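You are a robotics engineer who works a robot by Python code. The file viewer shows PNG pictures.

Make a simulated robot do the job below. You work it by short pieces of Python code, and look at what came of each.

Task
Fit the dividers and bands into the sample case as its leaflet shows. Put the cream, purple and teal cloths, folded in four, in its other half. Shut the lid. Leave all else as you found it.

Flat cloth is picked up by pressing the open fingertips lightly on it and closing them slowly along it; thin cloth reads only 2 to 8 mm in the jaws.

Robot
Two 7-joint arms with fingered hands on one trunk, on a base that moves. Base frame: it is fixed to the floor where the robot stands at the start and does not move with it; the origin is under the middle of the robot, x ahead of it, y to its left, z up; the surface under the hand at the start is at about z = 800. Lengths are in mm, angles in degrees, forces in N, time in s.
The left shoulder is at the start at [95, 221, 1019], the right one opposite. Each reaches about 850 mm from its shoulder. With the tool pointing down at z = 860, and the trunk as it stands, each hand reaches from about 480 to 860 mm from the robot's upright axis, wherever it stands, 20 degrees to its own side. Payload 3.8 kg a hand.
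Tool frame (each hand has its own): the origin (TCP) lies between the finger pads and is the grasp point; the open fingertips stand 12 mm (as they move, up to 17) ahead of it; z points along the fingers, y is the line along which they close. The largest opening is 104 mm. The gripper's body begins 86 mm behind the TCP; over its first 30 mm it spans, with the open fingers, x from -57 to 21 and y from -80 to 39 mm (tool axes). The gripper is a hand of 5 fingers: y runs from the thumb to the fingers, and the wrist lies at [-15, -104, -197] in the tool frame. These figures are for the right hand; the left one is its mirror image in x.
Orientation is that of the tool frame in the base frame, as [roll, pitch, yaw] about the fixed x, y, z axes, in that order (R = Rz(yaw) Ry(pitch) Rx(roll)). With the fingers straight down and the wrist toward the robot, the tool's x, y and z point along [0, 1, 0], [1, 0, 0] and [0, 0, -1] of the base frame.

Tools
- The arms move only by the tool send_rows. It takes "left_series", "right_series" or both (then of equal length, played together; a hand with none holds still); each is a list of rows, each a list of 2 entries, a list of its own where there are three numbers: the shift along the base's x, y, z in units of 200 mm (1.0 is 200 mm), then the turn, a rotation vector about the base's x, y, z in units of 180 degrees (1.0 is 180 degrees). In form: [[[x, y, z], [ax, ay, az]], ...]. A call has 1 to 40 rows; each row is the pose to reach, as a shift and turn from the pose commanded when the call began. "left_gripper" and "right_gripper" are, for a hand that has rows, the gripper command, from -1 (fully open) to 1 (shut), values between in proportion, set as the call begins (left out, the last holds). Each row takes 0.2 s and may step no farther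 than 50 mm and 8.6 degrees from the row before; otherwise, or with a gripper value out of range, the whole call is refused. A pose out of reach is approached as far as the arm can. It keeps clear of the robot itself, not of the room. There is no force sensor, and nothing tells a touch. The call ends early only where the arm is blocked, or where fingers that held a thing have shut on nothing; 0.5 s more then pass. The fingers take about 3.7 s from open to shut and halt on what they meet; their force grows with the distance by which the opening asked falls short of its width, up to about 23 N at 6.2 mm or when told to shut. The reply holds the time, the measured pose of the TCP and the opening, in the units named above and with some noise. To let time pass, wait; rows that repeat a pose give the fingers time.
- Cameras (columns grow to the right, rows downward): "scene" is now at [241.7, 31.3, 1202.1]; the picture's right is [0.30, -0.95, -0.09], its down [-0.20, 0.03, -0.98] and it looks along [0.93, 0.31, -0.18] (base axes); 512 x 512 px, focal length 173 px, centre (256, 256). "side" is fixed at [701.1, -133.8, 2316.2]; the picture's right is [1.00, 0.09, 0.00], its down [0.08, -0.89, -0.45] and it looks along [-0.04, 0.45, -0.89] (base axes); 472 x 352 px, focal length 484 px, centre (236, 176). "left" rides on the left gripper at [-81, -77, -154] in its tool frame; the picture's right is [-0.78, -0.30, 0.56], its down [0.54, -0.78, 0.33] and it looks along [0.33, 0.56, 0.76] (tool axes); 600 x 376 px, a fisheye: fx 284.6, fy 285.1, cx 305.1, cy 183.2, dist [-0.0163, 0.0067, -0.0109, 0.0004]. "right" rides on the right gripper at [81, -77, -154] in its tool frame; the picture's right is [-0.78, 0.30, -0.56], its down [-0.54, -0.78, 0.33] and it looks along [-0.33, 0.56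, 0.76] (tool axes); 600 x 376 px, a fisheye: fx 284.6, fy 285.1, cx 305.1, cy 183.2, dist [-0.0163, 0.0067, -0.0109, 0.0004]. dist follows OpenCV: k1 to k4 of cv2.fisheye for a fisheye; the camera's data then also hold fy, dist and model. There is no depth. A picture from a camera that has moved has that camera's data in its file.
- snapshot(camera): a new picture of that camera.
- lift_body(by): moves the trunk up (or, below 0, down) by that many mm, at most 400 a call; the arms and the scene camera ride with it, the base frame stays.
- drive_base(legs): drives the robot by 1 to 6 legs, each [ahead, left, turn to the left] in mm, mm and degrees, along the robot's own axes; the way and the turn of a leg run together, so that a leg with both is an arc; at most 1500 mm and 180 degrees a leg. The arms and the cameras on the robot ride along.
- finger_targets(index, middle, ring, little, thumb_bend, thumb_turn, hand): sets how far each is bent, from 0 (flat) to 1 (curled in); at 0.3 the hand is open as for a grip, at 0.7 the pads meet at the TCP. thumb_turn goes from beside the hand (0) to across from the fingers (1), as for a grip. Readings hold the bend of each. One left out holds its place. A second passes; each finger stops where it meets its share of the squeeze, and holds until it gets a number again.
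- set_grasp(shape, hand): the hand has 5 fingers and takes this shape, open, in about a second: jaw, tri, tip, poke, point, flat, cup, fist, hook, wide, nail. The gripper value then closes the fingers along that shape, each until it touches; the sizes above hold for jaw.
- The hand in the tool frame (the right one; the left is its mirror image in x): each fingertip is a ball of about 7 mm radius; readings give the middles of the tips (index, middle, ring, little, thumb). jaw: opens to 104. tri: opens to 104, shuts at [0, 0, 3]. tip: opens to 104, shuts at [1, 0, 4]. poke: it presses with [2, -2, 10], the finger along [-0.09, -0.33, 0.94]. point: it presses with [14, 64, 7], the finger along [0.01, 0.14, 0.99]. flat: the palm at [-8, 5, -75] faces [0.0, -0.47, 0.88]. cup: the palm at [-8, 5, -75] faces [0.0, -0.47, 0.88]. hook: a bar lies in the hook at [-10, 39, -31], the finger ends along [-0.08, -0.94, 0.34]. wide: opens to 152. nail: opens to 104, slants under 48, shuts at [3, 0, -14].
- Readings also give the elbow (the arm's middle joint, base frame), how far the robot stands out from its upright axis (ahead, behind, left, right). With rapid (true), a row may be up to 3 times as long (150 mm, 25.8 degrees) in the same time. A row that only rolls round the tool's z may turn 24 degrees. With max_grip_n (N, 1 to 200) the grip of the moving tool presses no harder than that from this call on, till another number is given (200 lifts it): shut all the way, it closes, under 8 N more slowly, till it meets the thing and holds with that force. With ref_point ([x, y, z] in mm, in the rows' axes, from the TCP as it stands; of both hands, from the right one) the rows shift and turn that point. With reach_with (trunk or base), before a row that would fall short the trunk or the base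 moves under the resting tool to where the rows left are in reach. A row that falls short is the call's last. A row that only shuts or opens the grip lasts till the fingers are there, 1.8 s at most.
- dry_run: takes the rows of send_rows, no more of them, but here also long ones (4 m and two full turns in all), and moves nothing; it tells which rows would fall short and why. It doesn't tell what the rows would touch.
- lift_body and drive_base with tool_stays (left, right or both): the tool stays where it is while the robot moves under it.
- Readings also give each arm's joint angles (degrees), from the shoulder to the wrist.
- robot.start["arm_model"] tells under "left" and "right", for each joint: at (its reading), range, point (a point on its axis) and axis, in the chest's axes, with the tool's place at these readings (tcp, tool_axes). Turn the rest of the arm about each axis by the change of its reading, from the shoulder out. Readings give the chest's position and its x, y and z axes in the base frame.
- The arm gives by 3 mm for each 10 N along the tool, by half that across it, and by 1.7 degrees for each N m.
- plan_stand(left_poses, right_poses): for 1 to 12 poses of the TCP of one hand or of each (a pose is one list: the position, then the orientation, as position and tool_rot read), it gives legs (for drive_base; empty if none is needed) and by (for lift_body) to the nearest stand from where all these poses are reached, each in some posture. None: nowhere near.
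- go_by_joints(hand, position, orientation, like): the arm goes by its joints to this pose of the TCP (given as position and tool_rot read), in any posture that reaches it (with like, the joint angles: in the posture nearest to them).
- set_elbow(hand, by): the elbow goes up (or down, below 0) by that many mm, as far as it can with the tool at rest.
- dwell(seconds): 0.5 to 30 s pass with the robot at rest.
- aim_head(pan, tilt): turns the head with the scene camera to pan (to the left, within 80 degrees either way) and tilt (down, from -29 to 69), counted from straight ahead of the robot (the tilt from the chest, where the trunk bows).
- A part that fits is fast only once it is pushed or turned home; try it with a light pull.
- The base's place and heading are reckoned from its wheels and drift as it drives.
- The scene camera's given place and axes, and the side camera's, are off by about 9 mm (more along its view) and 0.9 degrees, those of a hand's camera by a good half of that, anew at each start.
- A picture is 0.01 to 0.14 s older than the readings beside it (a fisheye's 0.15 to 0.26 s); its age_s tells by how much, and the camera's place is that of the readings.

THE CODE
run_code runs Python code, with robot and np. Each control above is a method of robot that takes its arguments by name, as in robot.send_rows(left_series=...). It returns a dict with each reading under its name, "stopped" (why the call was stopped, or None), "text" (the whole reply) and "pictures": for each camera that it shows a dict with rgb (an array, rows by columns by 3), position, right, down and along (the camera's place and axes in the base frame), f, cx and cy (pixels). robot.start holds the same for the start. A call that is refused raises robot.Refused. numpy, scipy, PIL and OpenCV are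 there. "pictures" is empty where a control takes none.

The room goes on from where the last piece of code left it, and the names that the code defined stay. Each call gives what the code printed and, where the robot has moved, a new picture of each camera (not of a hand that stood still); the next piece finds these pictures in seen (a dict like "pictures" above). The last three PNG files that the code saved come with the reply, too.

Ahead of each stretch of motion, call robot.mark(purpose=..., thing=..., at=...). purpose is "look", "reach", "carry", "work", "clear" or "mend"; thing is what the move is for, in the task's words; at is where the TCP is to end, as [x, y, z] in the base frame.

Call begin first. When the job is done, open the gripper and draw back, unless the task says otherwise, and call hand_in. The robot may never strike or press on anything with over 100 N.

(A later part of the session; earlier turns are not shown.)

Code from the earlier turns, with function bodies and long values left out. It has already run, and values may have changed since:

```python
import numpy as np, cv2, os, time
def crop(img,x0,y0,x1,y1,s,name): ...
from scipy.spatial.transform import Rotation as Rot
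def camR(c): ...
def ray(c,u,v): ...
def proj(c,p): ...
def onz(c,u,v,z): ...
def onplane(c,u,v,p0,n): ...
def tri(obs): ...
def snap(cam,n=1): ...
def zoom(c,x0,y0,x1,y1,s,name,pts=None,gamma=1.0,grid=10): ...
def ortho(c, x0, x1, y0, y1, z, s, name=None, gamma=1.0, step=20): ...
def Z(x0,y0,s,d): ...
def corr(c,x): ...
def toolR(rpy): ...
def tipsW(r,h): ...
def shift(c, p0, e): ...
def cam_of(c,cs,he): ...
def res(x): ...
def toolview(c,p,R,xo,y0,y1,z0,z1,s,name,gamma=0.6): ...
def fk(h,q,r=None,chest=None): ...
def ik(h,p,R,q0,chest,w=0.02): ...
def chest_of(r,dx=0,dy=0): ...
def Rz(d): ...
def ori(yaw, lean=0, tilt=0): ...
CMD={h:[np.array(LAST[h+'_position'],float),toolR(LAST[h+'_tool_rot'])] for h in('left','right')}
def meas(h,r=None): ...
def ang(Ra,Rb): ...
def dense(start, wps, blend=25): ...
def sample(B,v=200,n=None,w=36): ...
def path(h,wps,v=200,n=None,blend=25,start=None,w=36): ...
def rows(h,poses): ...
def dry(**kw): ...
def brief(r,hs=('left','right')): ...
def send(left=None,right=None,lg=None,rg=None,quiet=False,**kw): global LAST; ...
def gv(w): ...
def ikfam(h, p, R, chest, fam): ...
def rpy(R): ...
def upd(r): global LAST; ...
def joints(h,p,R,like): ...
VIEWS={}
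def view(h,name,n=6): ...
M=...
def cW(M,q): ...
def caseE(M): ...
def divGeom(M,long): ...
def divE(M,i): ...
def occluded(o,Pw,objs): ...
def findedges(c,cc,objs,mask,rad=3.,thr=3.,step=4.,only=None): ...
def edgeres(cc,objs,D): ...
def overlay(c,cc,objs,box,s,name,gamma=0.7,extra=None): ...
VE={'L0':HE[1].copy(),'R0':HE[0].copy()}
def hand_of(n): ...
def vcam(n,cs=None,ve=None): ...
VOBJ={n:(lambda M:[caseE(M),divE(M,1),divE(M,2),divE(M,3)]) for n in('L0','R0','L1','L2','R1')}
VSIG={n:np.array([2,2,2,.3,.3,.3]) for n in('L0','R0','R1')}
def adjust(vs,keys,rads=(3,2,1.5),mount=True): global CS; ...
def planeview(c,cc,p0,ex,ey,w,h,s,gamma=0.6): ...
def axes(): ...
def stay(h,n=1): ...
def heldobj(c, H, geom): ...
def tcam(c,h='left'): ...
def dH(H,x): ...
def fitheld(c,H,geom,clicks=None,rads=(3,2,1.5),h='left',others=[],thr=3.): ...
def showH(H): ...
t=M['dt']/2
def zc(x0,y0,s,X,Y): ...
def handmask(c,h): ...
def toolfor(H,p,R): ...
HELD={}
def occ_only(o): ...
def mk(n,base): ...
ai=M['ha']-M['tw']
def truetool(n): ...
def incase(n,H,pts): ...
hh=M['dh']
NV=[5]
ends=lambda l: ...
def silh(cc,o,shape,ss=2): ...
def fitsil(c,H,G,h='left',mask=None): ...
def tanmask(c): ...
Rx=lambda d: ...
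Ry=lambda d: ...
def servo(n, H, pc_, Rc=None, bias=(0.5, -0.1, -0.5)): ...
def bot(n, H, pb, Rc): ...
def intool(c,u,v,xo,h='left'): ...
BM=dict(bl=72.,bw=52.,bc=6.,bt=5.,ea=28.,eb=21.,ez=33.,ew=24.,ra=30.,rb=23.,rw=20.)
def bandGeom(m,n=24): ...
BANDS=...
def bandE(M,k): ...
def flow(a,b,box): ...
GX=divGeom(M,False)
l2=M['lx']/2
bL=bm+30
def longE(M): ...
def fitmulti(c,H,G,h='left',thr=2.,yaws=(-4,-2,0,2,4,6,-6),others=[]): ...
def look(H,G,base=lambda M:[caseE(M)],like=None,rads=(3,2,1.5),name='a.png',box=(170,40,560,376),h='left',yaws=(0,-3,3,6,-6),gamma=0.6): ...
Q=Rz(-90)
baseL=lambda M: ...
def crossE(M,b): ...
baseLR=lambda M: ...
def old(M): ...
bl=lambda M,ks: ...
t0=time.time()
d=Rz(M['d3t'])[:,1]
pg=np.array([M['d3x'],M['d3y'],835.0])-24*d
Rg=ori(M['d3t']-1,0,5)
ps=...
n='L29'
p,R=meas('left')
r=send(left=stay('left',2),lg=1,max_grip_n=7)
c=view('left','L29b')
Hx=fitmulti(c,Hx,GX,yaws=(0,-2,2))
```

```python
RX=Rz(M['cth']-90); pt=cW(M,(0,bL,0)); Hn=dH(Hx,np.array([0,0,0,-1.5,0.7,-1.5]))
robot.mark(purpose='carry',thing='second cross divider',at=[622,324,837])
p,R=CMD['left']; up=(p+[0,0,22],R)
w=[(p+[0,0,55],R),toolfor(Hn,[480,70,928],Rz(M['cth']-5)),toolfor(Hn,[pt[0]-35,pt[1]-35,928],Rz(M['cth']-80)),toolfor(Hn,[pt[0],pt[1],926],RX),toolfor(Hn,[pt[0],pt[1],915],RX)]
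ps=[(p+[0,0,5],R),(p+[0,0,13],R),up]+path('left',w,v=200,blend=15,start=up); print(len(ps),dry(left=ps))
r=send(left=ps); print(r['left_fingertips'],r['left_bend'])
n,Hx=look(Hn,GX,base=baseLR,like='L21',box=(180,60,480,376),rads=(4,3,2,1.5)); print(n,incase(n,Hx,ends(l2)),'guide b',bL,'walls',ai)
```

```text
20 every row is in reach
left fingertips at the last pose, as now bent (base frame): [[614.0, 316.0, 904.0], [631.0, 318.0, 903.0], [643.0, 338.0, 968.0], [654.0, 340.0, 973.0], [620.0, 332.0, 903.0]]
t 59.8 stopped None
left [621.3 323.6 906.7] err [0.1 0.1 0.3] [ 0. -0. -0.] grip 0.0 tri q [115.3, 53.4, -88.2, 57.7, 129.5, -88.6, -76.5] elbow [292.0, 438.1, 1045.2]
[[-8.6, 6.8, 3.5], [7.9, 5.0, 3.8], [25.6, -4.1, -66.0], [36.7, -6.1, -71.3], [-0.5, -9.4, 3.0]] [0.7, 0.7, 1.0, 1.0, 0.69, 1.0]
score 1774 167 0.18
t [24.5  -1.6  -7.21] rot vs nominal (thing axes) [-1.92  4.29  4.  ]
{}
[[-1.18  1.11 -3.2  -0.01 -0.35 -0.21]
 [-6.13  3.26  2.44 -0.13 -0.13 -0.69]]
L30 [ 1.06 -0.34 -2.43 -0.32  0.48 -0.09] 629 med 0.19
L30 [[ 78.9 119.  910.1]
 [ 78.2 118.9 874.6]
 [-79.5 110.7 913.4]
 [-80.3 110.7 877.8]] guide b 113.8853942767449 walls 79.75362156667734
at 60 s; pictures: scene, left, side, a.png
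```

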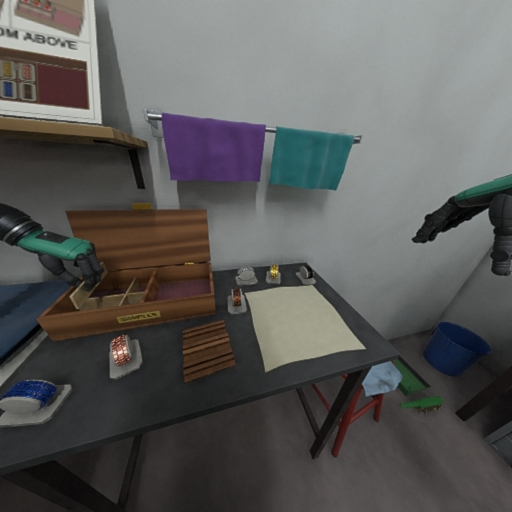

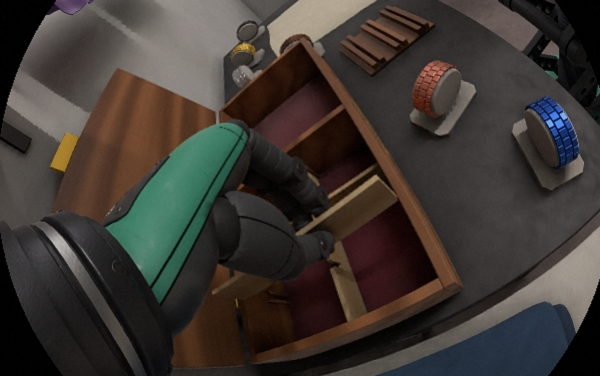

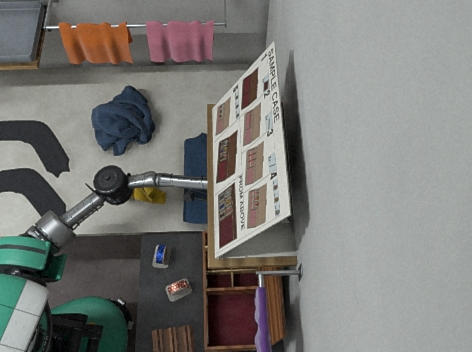

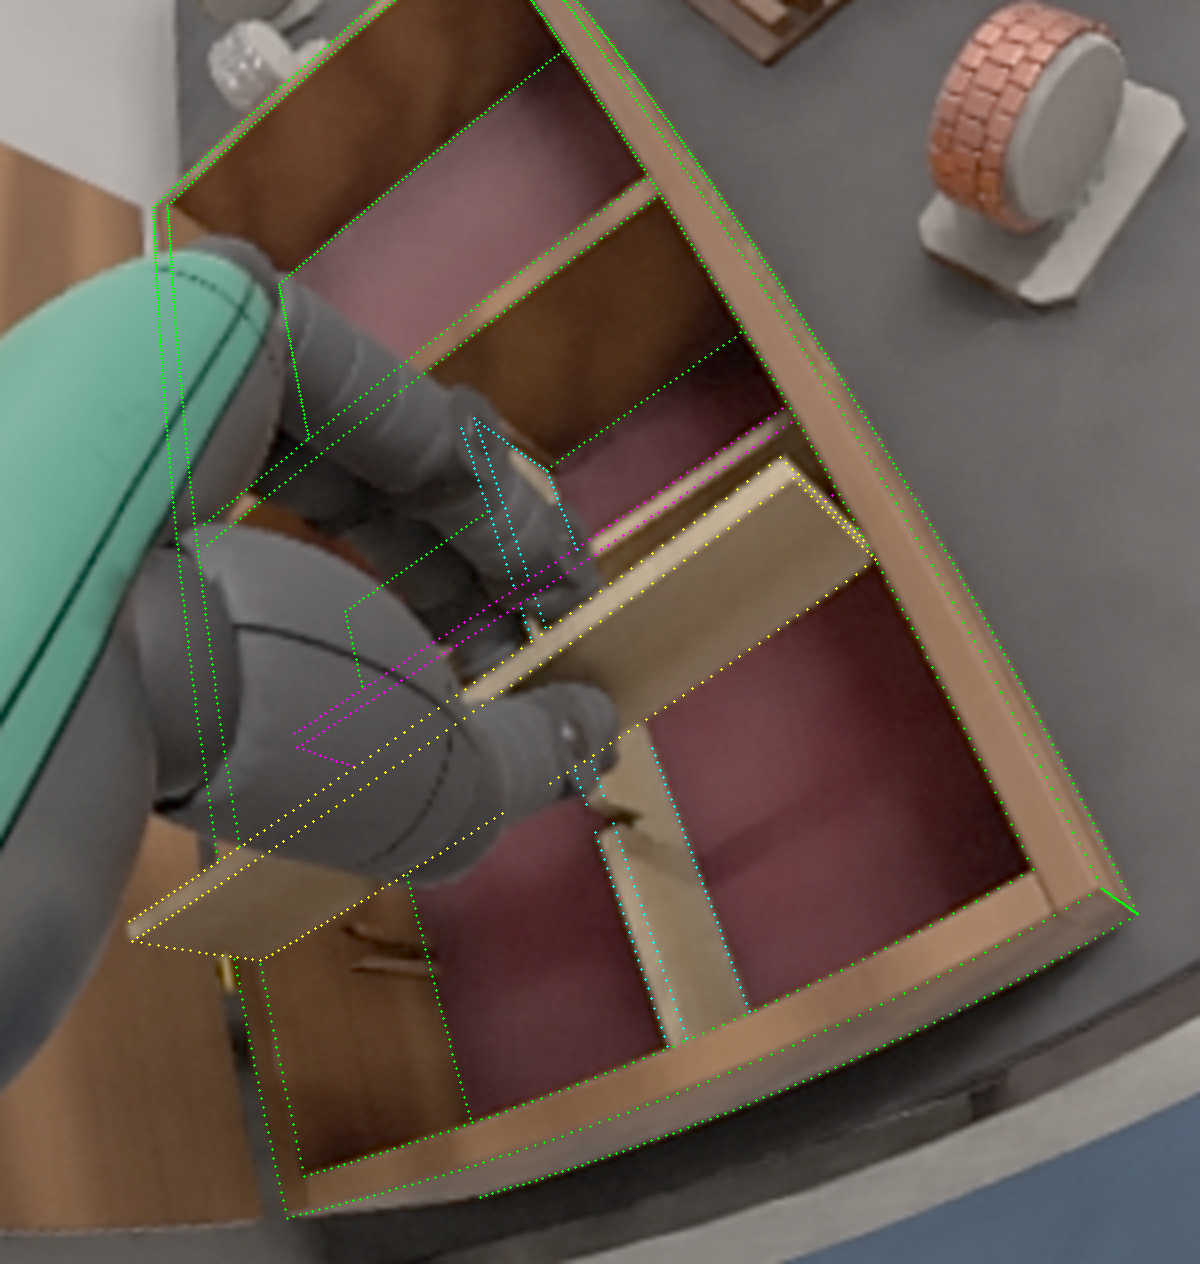

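```python
bL=114.2
a=bot('L30',Hx,(-0.1,bL,874),Q@Rx(-1.2)); b=bot('L30',Hx,(-0.1,bL,868),Q@Rx(-0.6)); d=bot('L30',Hx,(-0.3,bL,848.5),Q)
r=send(left=path('left',[a],n=2)+path('left',[b,d],start=a,n=5,blend=2)); print(r['left_fingertips'],r['left_bend'])
n,Hx=look(Hx,GX,base=baseLR,like='L30',box=(180,60,480,376)); print(n,incase(n,Hx,ends(l2)),'guide b',bL,'walls',ai)
```

```text
t 61.8 stopped None
left [621.2 323.8 882.8] err [ 0.4 -0.5  3.8] [ 0.1 -0.1 -0.3] grip 0.0 tri q [112.1, 53.3, -87.2, 57.7, 129.0, -88.0, -81.3] elbow [293.0, 438.0, 1033.8]
[[-8.6, 5.7, 4.2], [9.3, 3.9, 4.3], [25.6, -4.1, -66.0], [36.7, -6.1, -71.3], [-0.5, -9.4, 3.0]] [0.7, 0.71, 1.0, 1.0, 0.7, 1.0]
score 693 135 0.46
t [23.5  -4.01 -7.56] rot vs nominal (thing axes) [-0.05  5.63 10.8 ]
{}
[[-1.18  1.11 -3.2  -0.01 -0.35 -0.21]
 [-6.13  3.26  2.44 -0.13 -0.13 -0.69]]
L31 [ 0.43 -0.11 -1.75 -0.26  0.38 -0.02] 632 med 0.23
L31 [[ 76.9 125.7 892. ]
 [ 78.  126.5 856.5]
 [-80.7 107.3 886.5]
 [-79.5 108.1 851. ]] guide b 114.2 walls 79.75362156667734
at 62 s; pictures: scene, left, side, a.png
```

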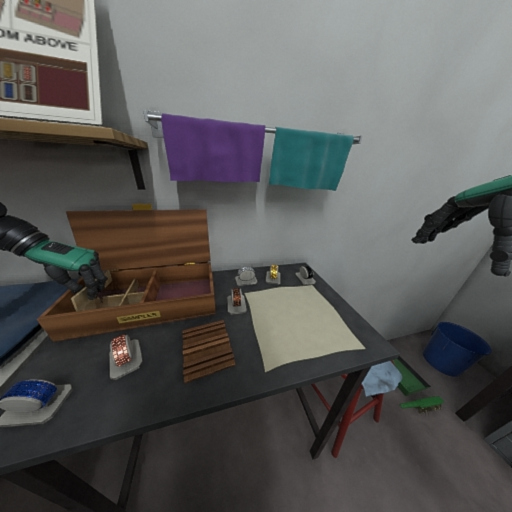

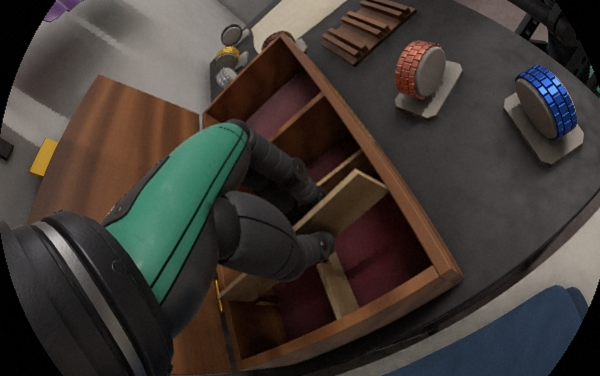

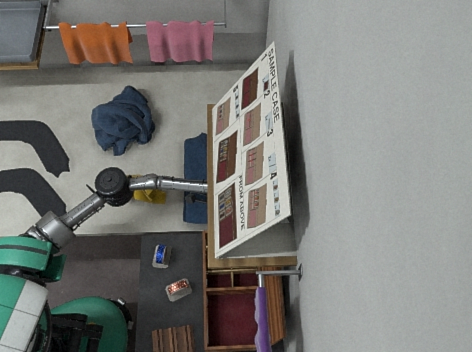

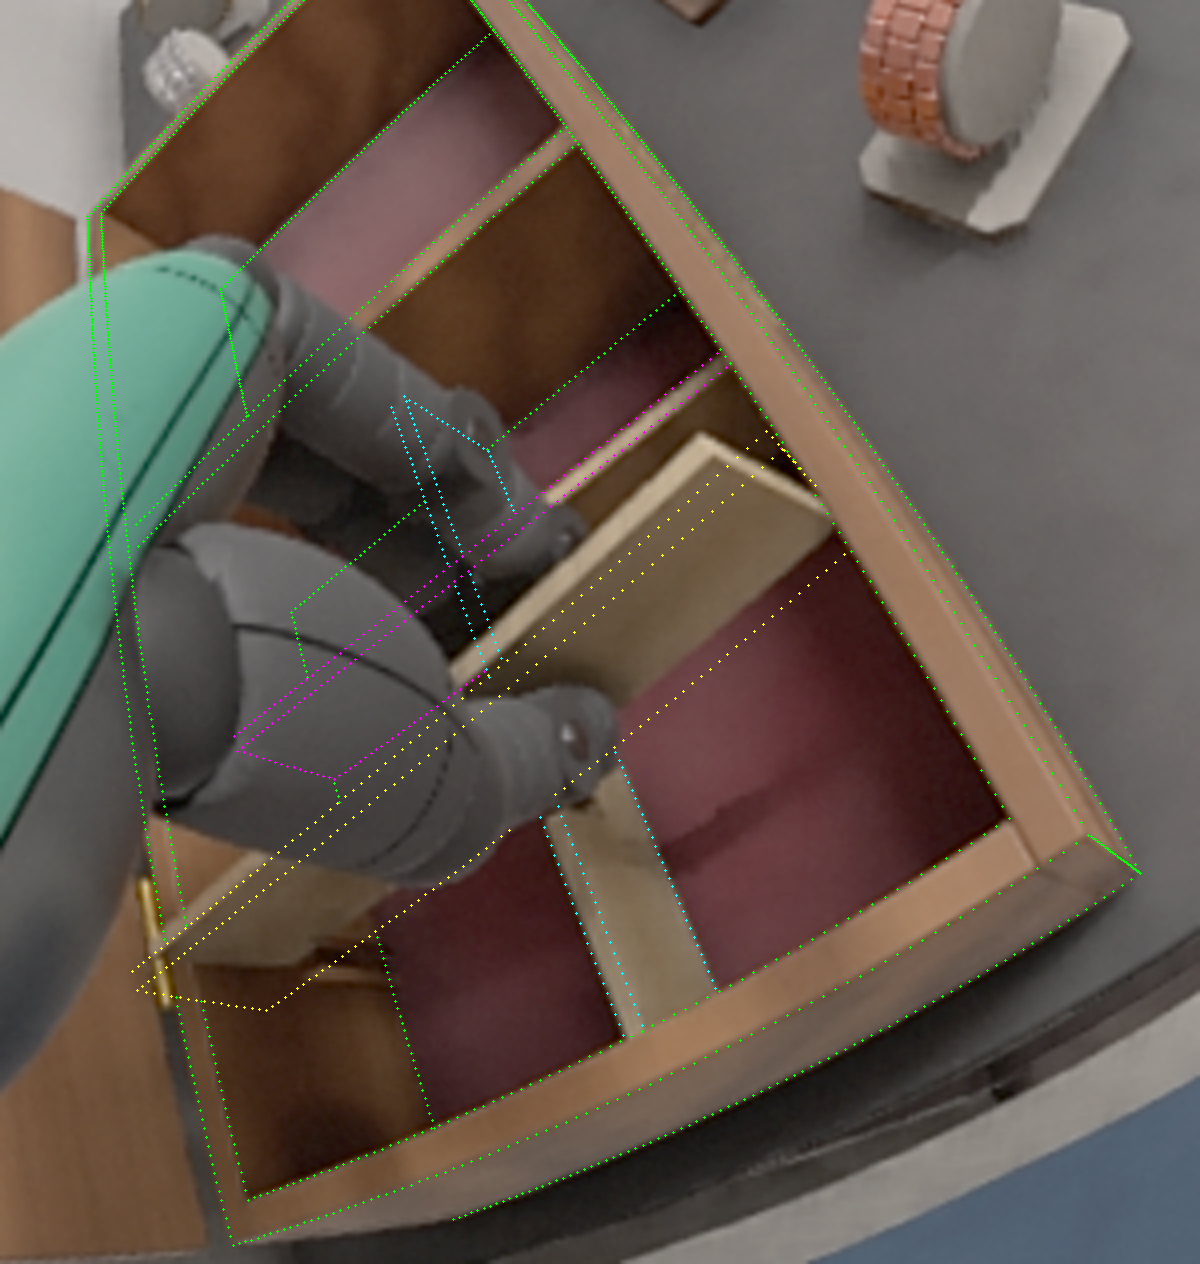

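```python
c=VIEWS['L31']
cl=[((t,-l2,0),zc(180,60,4,700,430)),((-t,-l2,0),zc(180,60,4,718,450)),((-t,-l2,-hh),zc(180,60,4,836,520)),((-t,l2,0),zc(180,60,4,162,958)),((-t,l2,-hh),zc(180,60,4,296,968))]
Hx=fitheld(c,HELD['L30'][0],GX,cl,rads=(2,1.5,1.5),thr=2); showH(Hx); HELD['L31']=(Hx,GX)
adjust(['L31'],[],rads=(2,1.5),mount=False)
print(incase('L31',Hx,ends(l2)),'guide b',bL,'walls',ai)
objs=VOBJ['L31'](M); objs[-1]=GX+objs[-1][2:]
overlay(c,vcam('L31'),objs,(200,140,420,330),5.5,'a.png',gamma=0.55)
```

```text
click res [ 0.5 -0.2 -0.5  0.1 -0.   0.1  0.   0.1 -0.  -0.1]
n 163 med 0.15 sd [0.42 0.21 0.53 0.24 0.23 0.17]
t [ 29.05  -2.58 -12.07] rot vs nominal (thing axes) [-10.49   3.9    4.95]
{}
[[-1.18  1.11 -3.2  -0.01 -0.35 -0.21]
 [-6.13  3.26  2.44 -0.13 -0.13 -0.69]]
L31 [ 0.44 -0.11 -1.77 -0.26  0.39 -0.02] 640 med 0.23
[[ 81.9 115.6 882.5]
 [ 76.7 115.6 847.3]
 [-75.1 114.4 905.6]
 [-80.3 114.4 870.4]] guide b 114.2 walls 79.75362156667734
at 62 s; pictures: a.png
```

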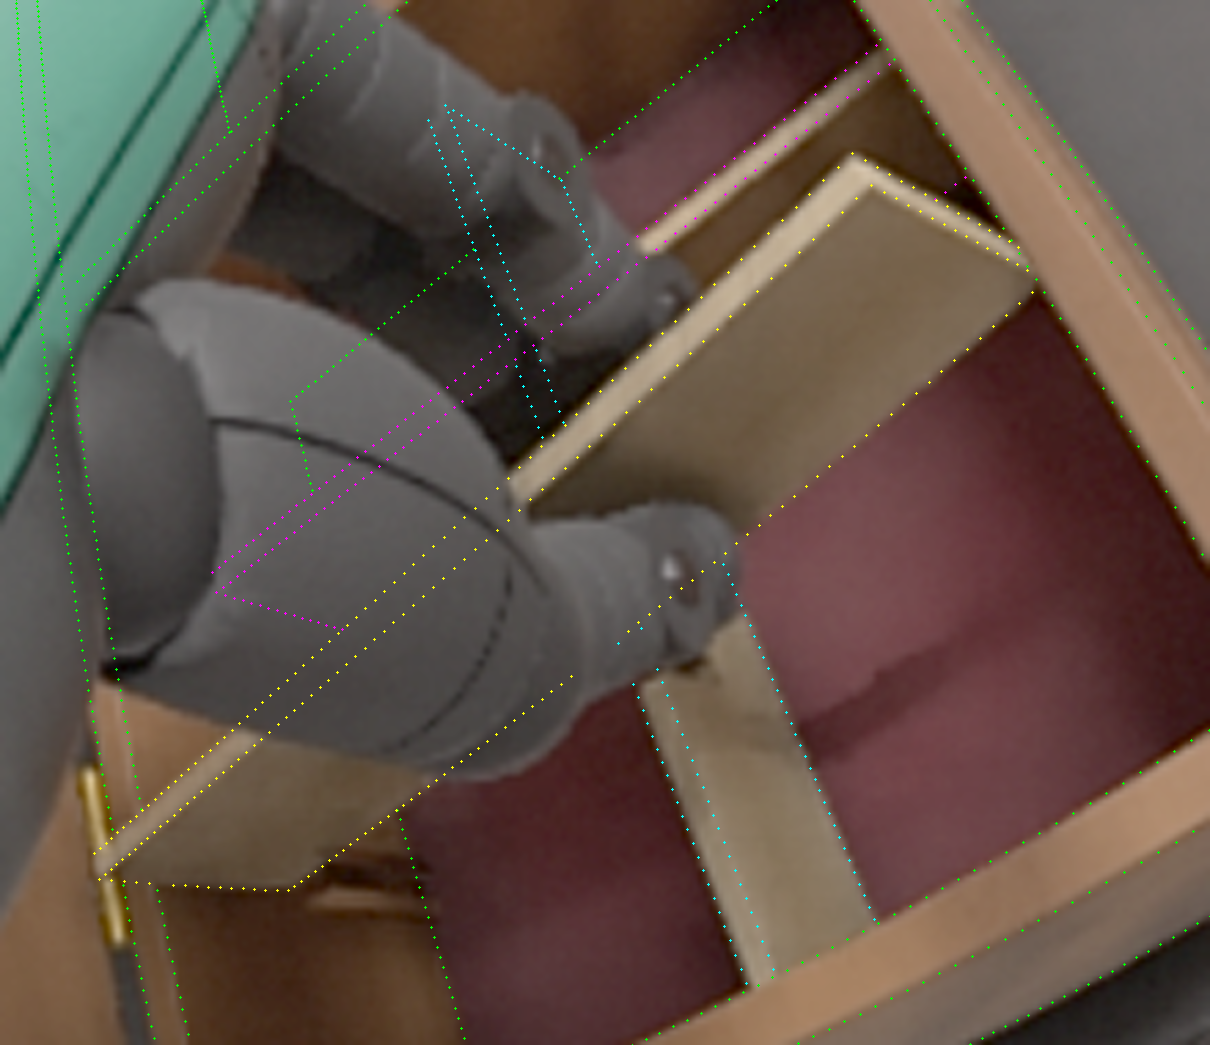

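```python
robot.mark(purpose='mend',thing='second cross divider',at=[621,324,894])
def botn(n,H,pn,Rc): return servo(n,H,np.array(pn,float)+Rc@np.array([0,l2,M['dh']]),Rc)
ps=[botn('L31',Hx,(-79.6,bL,870.8),Q@Rx(-7.5)),botn('L31',Hx,(-79.4,bL,870.4),Q@Rx(-4.5)),botn('L31',Hx,(-79.3,bL,869.5),Q@Rx(-1.8)),botn('L31',Hx,(-79.3,bL,867.5),Q@Rx(0))]
r=send(left=ps); print(r['left_fingertips'],r['left_bend'])
n,Hx=look(Hx,GX,base=baseLR,like='L31',box=(180,60,480,376)); print(n,incase(n,Hx,ends(l2)),'guide b',bL,'walls',ai)
```

```text
t 62.9 stopped None
left [620.5 323.1 887.9] err [ 0.8 -0.  -0.3] [0.  0.1 0. ] grip 0.0 tri q [111.7, 59.9, -85.4, 69.0, 126.4, -80.5, -82.3] elbow [267.0, 459.1, 1032.1]
[[-9.3, 6.8, 3.7], [8.8, 4.9, 4.2], [25.6, -4.1, -66.0], [36.7, -6.1, -71.3], [-0.3, -9.5, 3.2]] [0.7, 0.71, 1.0, 1.0, 0.7, 1.0]
score 2023 170 0.15
t [ 29.14  -3.69 -10.53] rot vs nominal (thing axes) [-13.27   3.6    7.47]
{}
[[-1.18  1.11 -3.2  -0.01 -0.35 -0.21]
 [-6.13  3.26  2.44 -0.13 -0.13 -0.69]]
L32 [ 0.66  0.28 -1.85 -0.38  0.77 -0.08] 628 med 0.18
L32 [[ 80.4 118.8 896.6]
 [ 78.3 118.5 861.1]
 [-77.9 112.3 906. ]
 [-80.  112.  870.6]] guide b 114.2 walls 79.75362156667734
at 63 s; pictures: scene, left, side, a.png
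```

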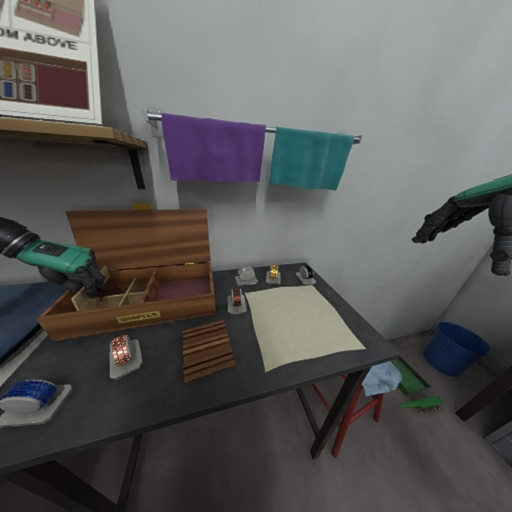

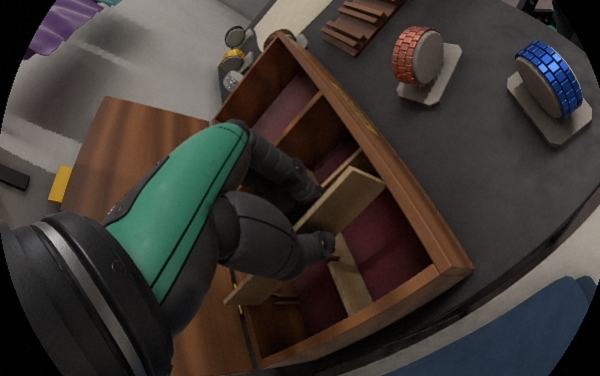

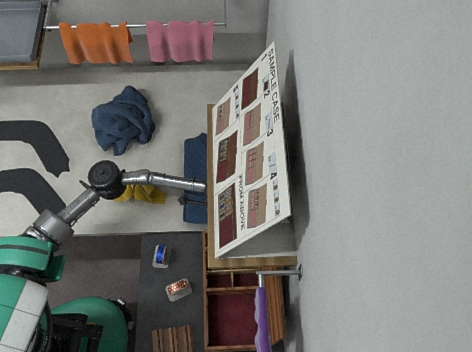

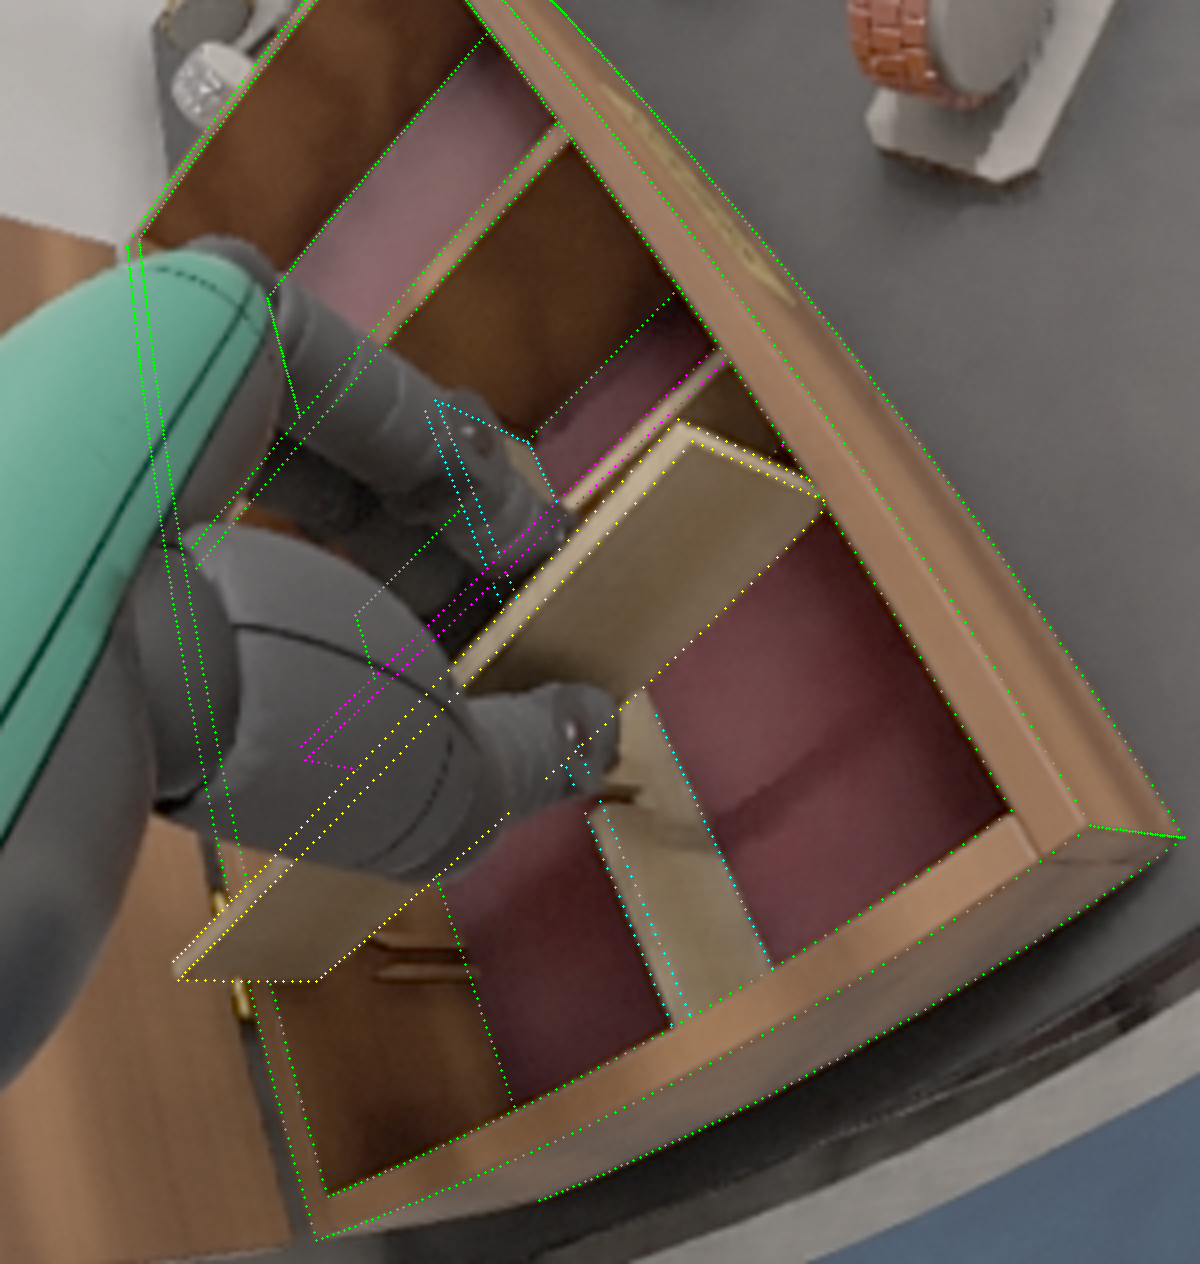

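```python
ps=[botn('L32',Hx,(-79.6,bL,872),Q@Rx(-2.2)),botn('L32',Hx,(-78.5,bL,872),Q@Rx(-0.8)),botn('L32',Hx,(-78.4,bL,868),Q@Rx(-0.5)),botn('L32',Hx,(-78.6,bL,863),Q@Rx(-0.5))]
r=send(left=ps); print(r['left_fingertips'],r['left_bend'])
n,Hx=look(Hx,GX,base=baseLR,like='L32',box=(180,60,480,376)); print(n,incase(n,Hx,ends(l2)),'guide b',bL,'walls',ai)
```

```text
t 64.0 stopped None
left [621.2 323.  883.6] err [ 0.6 -0.1  0. ] [-0.2 -0.   0.1] grip 0.4 tri q [110.6, 60.9, -84.5, 70.6, 126.0, -79.3, -85.7] elbow [263.0, 461.9, 1028.8]
[[-9.5, 7.2, 2.9], [8.8, 4.9, 4.2], [25.6, -4.1, -66.0], [36.7, -6.1, -71.3], [-0.3, -9.5, 3.2]] [0.7, 0.71, 1.0, 1.0, 0.69, 1.0]
score 1875 166 0.15
t [ 29.34  -3.05 -11.02] rot vs nominal (thing axes) [-13.14   3.55   7.22]
{}
[[-1.18  1.11 -3.2  -0.01 -0.35 -0.21]
 [-6.13  3.26  2.44 -0.13 -0.13 -0.69]]
L33 [ 0.62  0.04  1.01 -0.08  0.58  0.02] 628 med 0.19
L33 [[ 80.4 113.3 901.7]
 [ 80.3 113.3 866.2]
 [-78.3 113.5 902. ]
 [-78.4 113.5 866.5]] guide b 114.2 walls 79.75362156667734
at 64 s; pictures: scene, left, side, a.png
```

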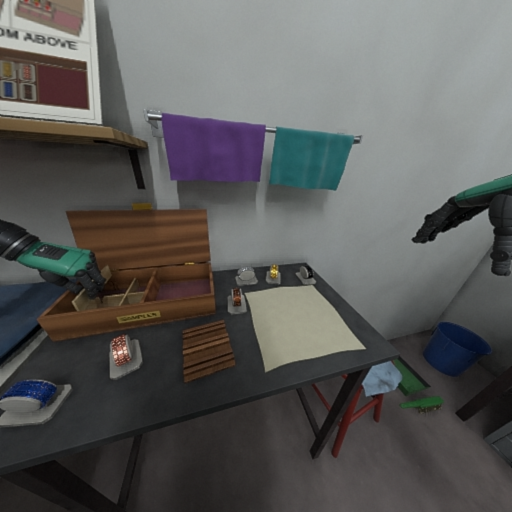

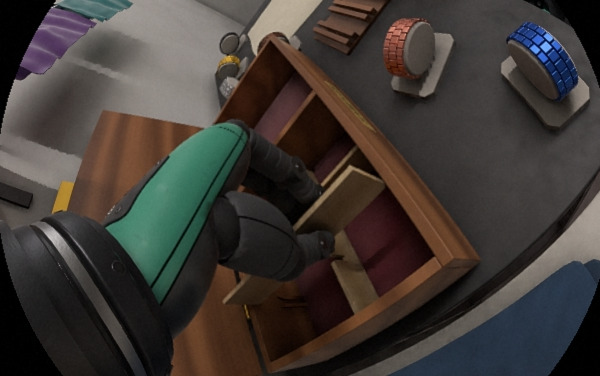

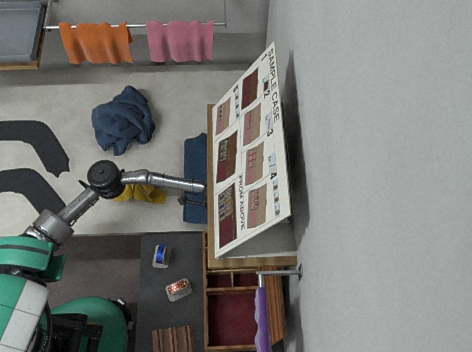

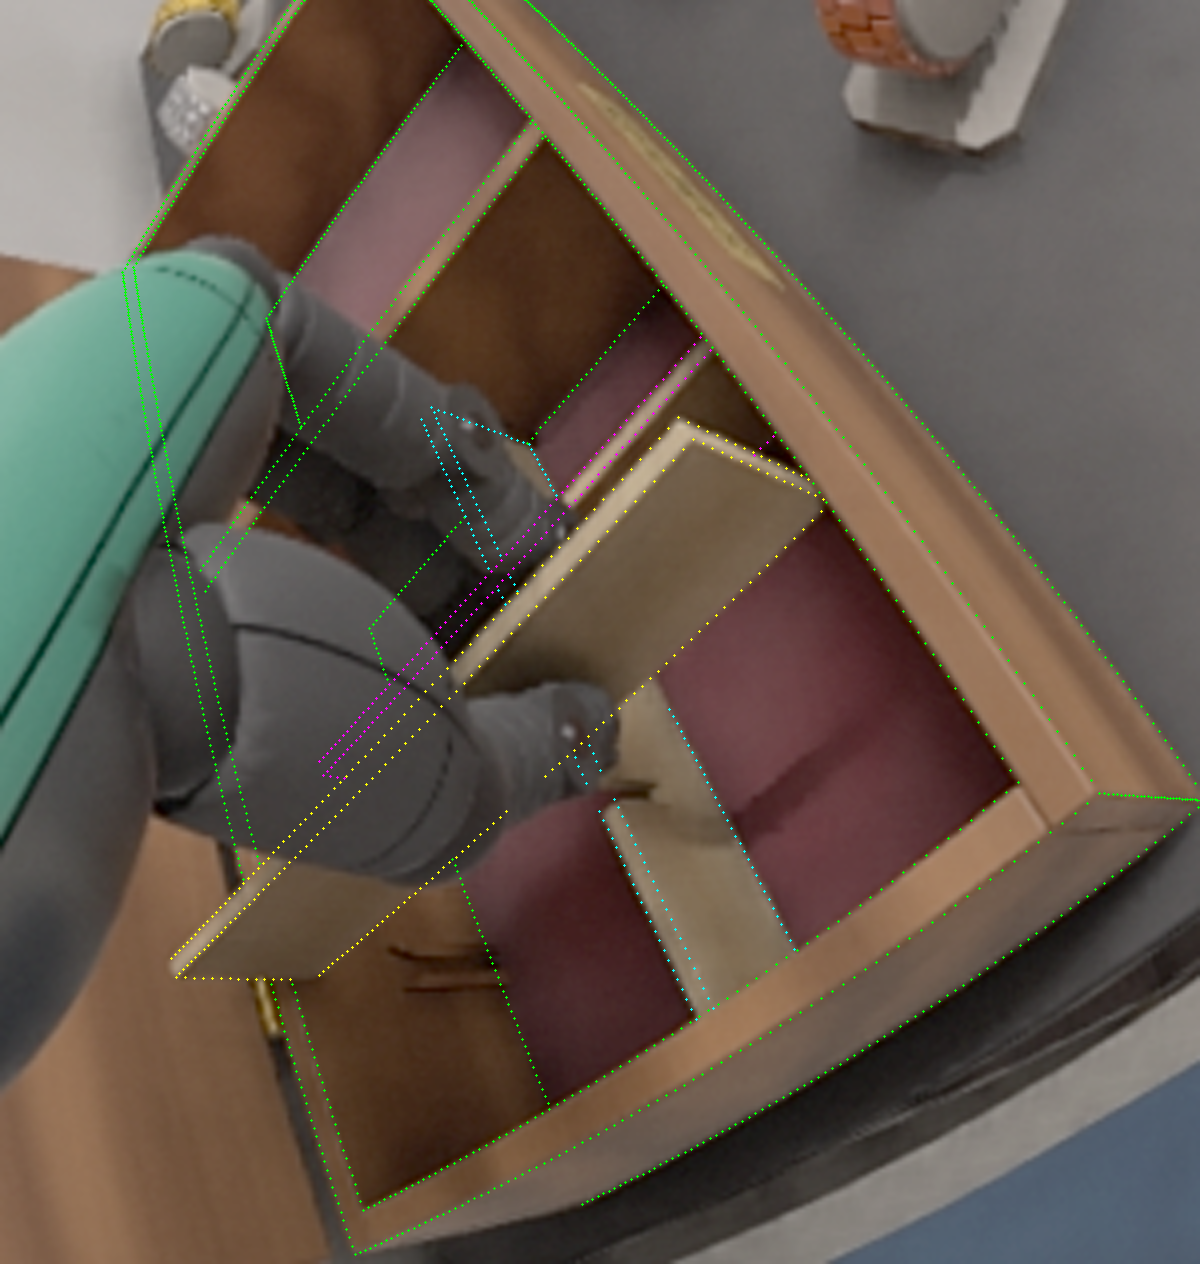

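```python
VE['L33']=VE['L32'].copy()
robot.mark(purpose='work',thing='second cross divider',at=[621,324,832])
b=botn('L33',Hx,(-79.0,bL,847.5),Q@Rx(-0.2))
r=send(left=path('left',[b],n=4)); print(r['left_fingertips'],r['left_bend'])
n,Hx=look(Hx,GX,base=baseLR,like='L32',box=(180,60,480,376)); print(n,incase(n,Hx,ends(l2)),'guide b',bL,'walls',ai)
```

```text
t 65.3 stopped None
left [620.1 323.5 867.7] err [ 0.1 -0.1 -0.1] [-0.3  0.1 -0.2] grip 0.0 tri q [110.0, 61.4, -86.9, 71.2, 127.1, -77.1, -87.2] elbow [261.1, 463.2, 1026.8]
[[-9.0, 5.3, 4.0], [8.8, 4.9, 4.2], [25.6, -4.1, -66.0], [36.7, -6.1, -71.3], [0.1, -8.7, 3.4]] [0.7, 0.71, 1.0, 1.0, 0.7, 1.0]
score 1196 134 0.18
t [28.79 -1.44 -9.77] rot vs nominal (thing axes) [-14.     2.98   3.9 ]
{}
[[-1.18  1.11 -3.2  -0.01 -0.35 -0.21]
 [-6.13  3.26  2.44 -0.13 -0.13 -0.69]]
L34 [ 0.39  0.09 -2.36 -0.18  0.45 -0.01] 630 med 0.19
L34 [[ 78.5 107.7 880.4]
 [ 78.  107.5 844.8]
 [-79.9 117.3 882.5]
 [-80.4 117.2 847. ]] guide b 114.2 walls 79.75362156667734
at 65 s; pictures: scene, left, side, a.png
```

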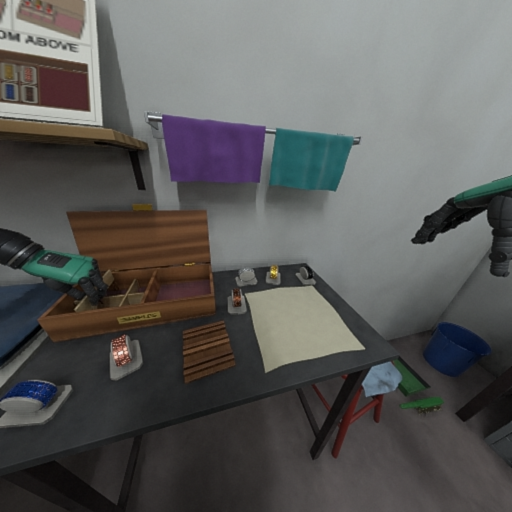

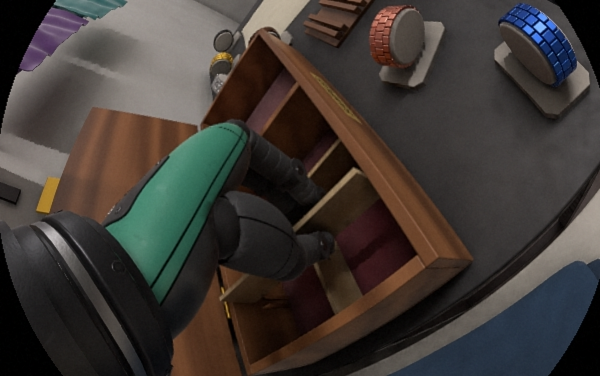

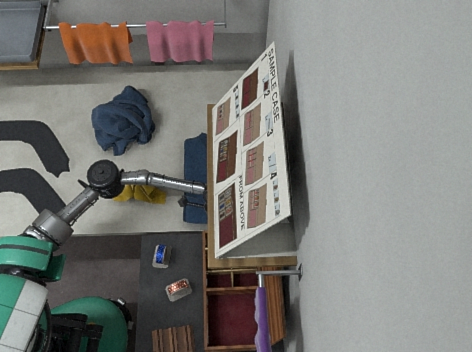

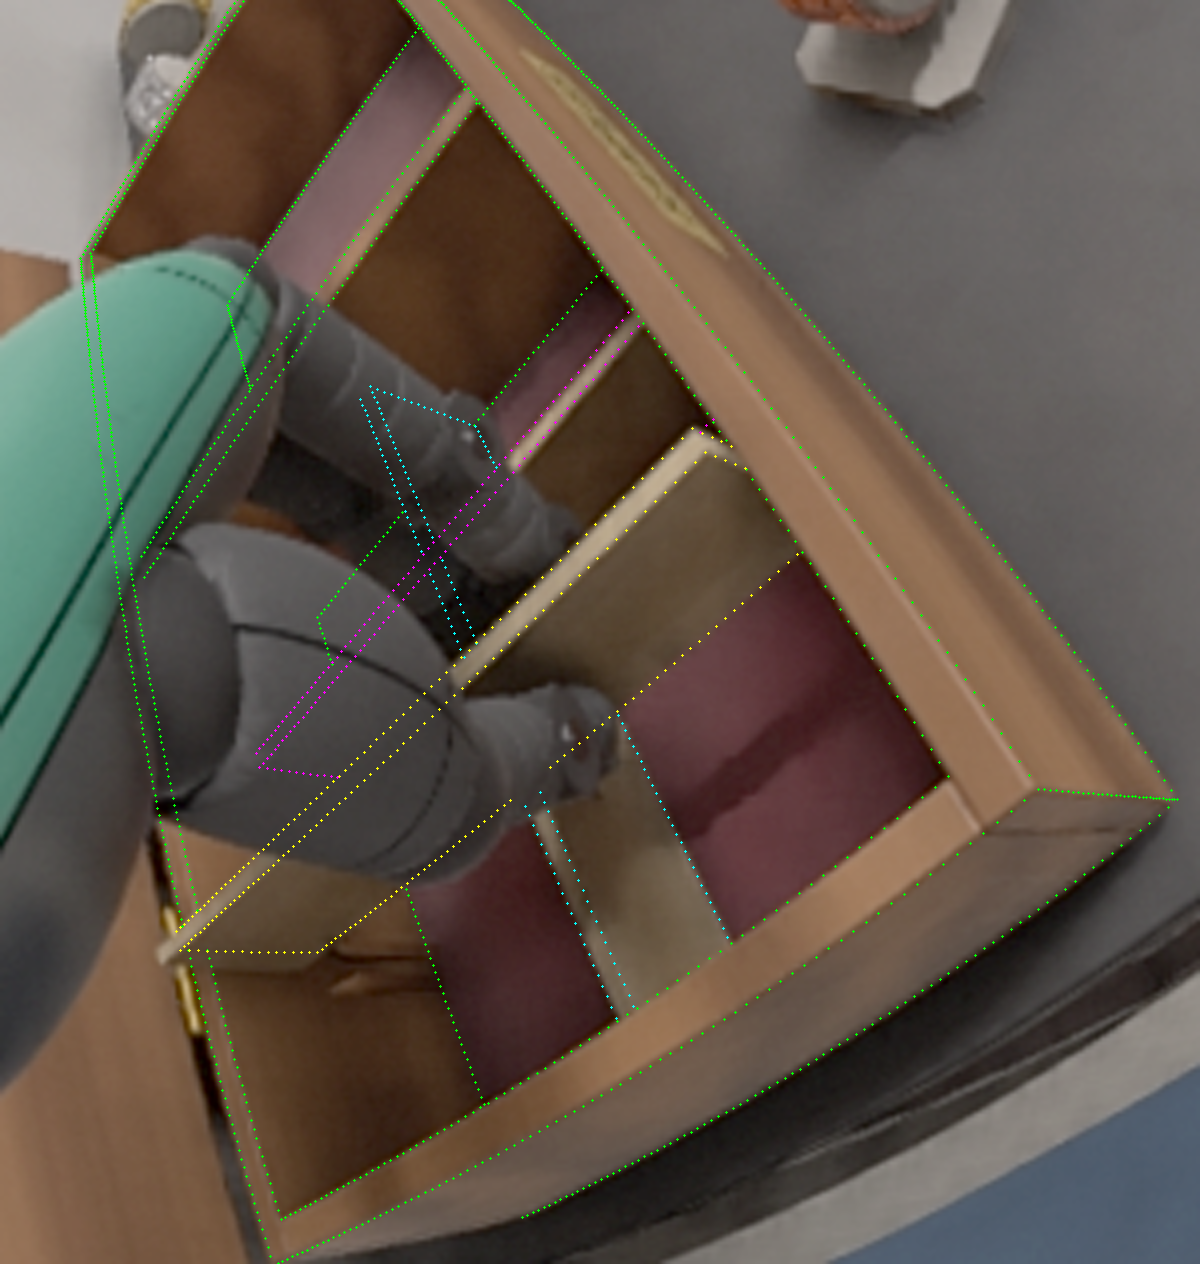

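```python
c=VIEWS['L34']
cl=[((t,-l2,0),zc(180,60,4,697,428)),((-t,-l2,0),zc(180,60,4,712,448)),((-t,l2,0),zc(180,60,4,163,966)),((-t,l2,-hh),zc(180,60,4,306,972))]
Hx=fitheld(c,HELD['L33'][0],GX,cl,rads=(2,1.5,1.5),thr=1.5); showH(Hx); HELD['L34']=(Hx,GX)
print(incase('L34',Hx,ends(l2)),'guide b',bL,'walls',ai)
objs=VOBJ['L34'](M); objs[-1]=GX+objs[-1][2:]
overlay(c,vcam('L34'),objs,(200,140,420,330),5.5,'a.png',gamma=0.55)
```

```text
click res [ 0.1 -0.5 -0.1  0.5  0.3 -0.  -0.3  0.1]
n 151 med 0.18 sd [0.52 0.27 0.66 0.3  0.27 0.23]
t [ 28.53  -2.52 -11.51] rot vs nominal (thing axes) [-11.1    3.55   6.01]
[[ 78.1 112.  885.9]
 [ 79.4 111.9 850.4]
 [-80.5 115.4 880.1]
 [-79.2 115.4 844.6]] guide b 114.2 walls 79.75362156667734
at 65 s; pictures: a.png
```

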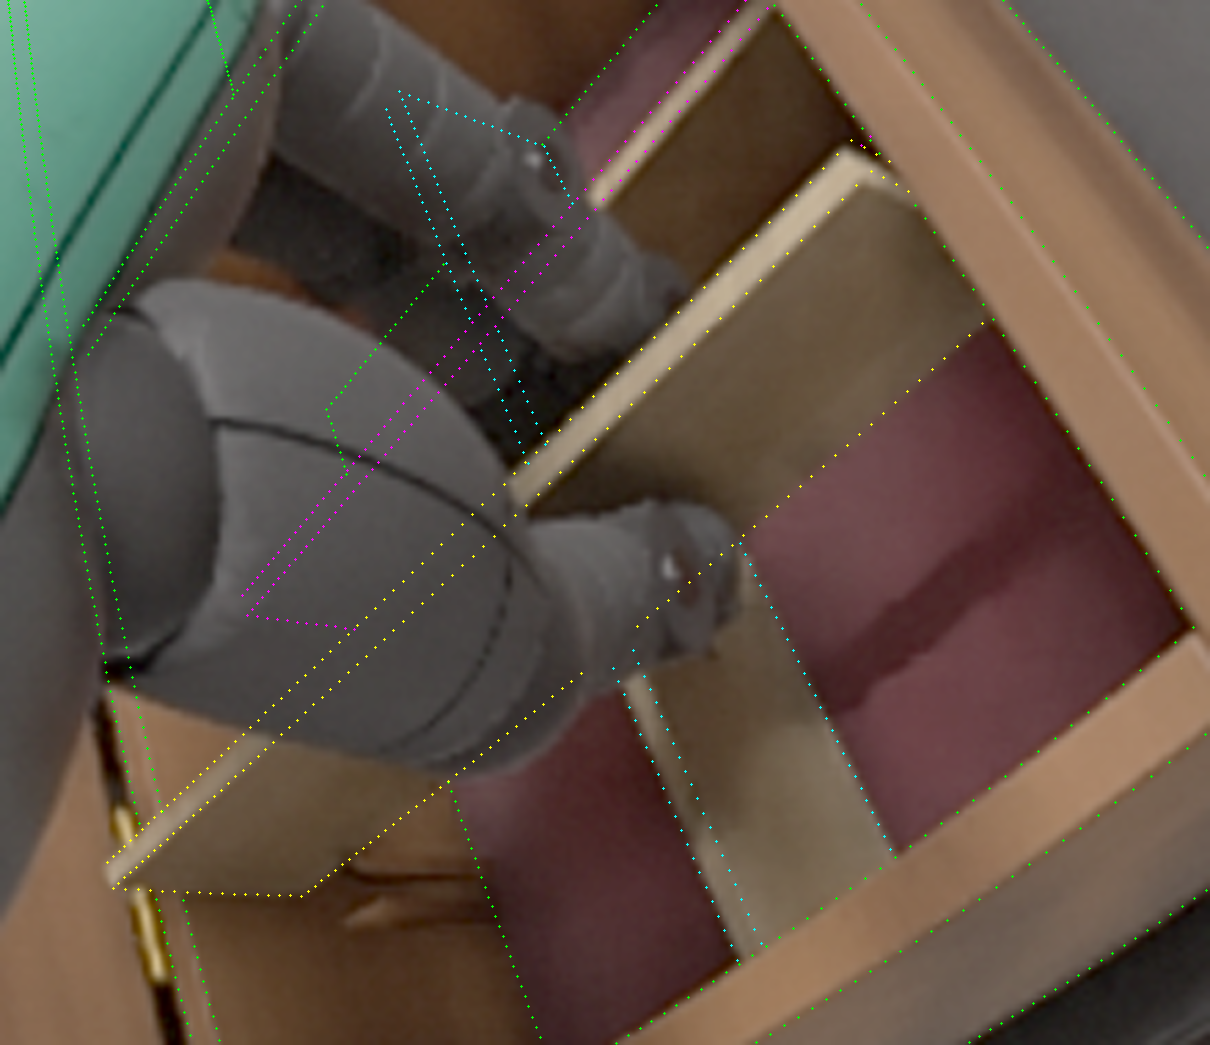

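```python
a=bot('L34',Hx,(-0.3,bL,845),Q@Rx(0.5)); b=bot('L34',Hx,(-0.3,bL,839),Q@Rx(-0.2)); d=bot('L34',Hx,(-0.3,bL,837),Q@Rx(-0.3))
r=send(left=[a,b,d]); print(r['left_fingertips'],r['left_bend'])
n,Hx=look(Hx,GX,base=baseLR,like='L34',box=(180,60,480,376),yaws=(0,-1.5,1.5)); print(n,incase(n,Hx,ends(l2)),'guide b',bL,'walls',ai)
```

```text
t 66.2 stopped None
left [620.6 324.  858.8] err [ 0.6  0.4 -0. ] [-0.1  0.  -0.1] grip 0.0 tri q [109.2, 60.2, -87.1, 69.3, 127.2, -77.8, -86.0] elbow [265.9, 460.1, 1025.0]
[[-8.6, 7.0, 4.2], [8.8, 4.9, 4.2], [25.6, -4.1, -66.0], [36.7, -6.1, -71.3], [0.1, -8.7, 3.4]] [0.7, 0.71, 1.0, 1.0, 0.7, 1.0]
score 1335 142 0.19
t [ 28.7   -2.93 -11.63] rot vs nominal (thing axes) [-11.27   3.5    5.86]
{}
[[-1.18  1.11 -3.2  -0.01 -0.35 -0.21]
 [-6.13  3.26  2.44 -0.13 -0.13 -0.69]]
L35 [ 0.24 -1.1  -0.07 -0.24 -0.07 -0.03] 626 med 0.2
L35 [[ 79.2 113.5 875.7]
 [ 79.2 113.3 840.2]
 [-79.5 114.3 875.6]
 [-79.5 114.2 840.1]] guide b 114.2 walls 79.75362156667734
at 66 s; pictures: scene, left, side, a.png
```

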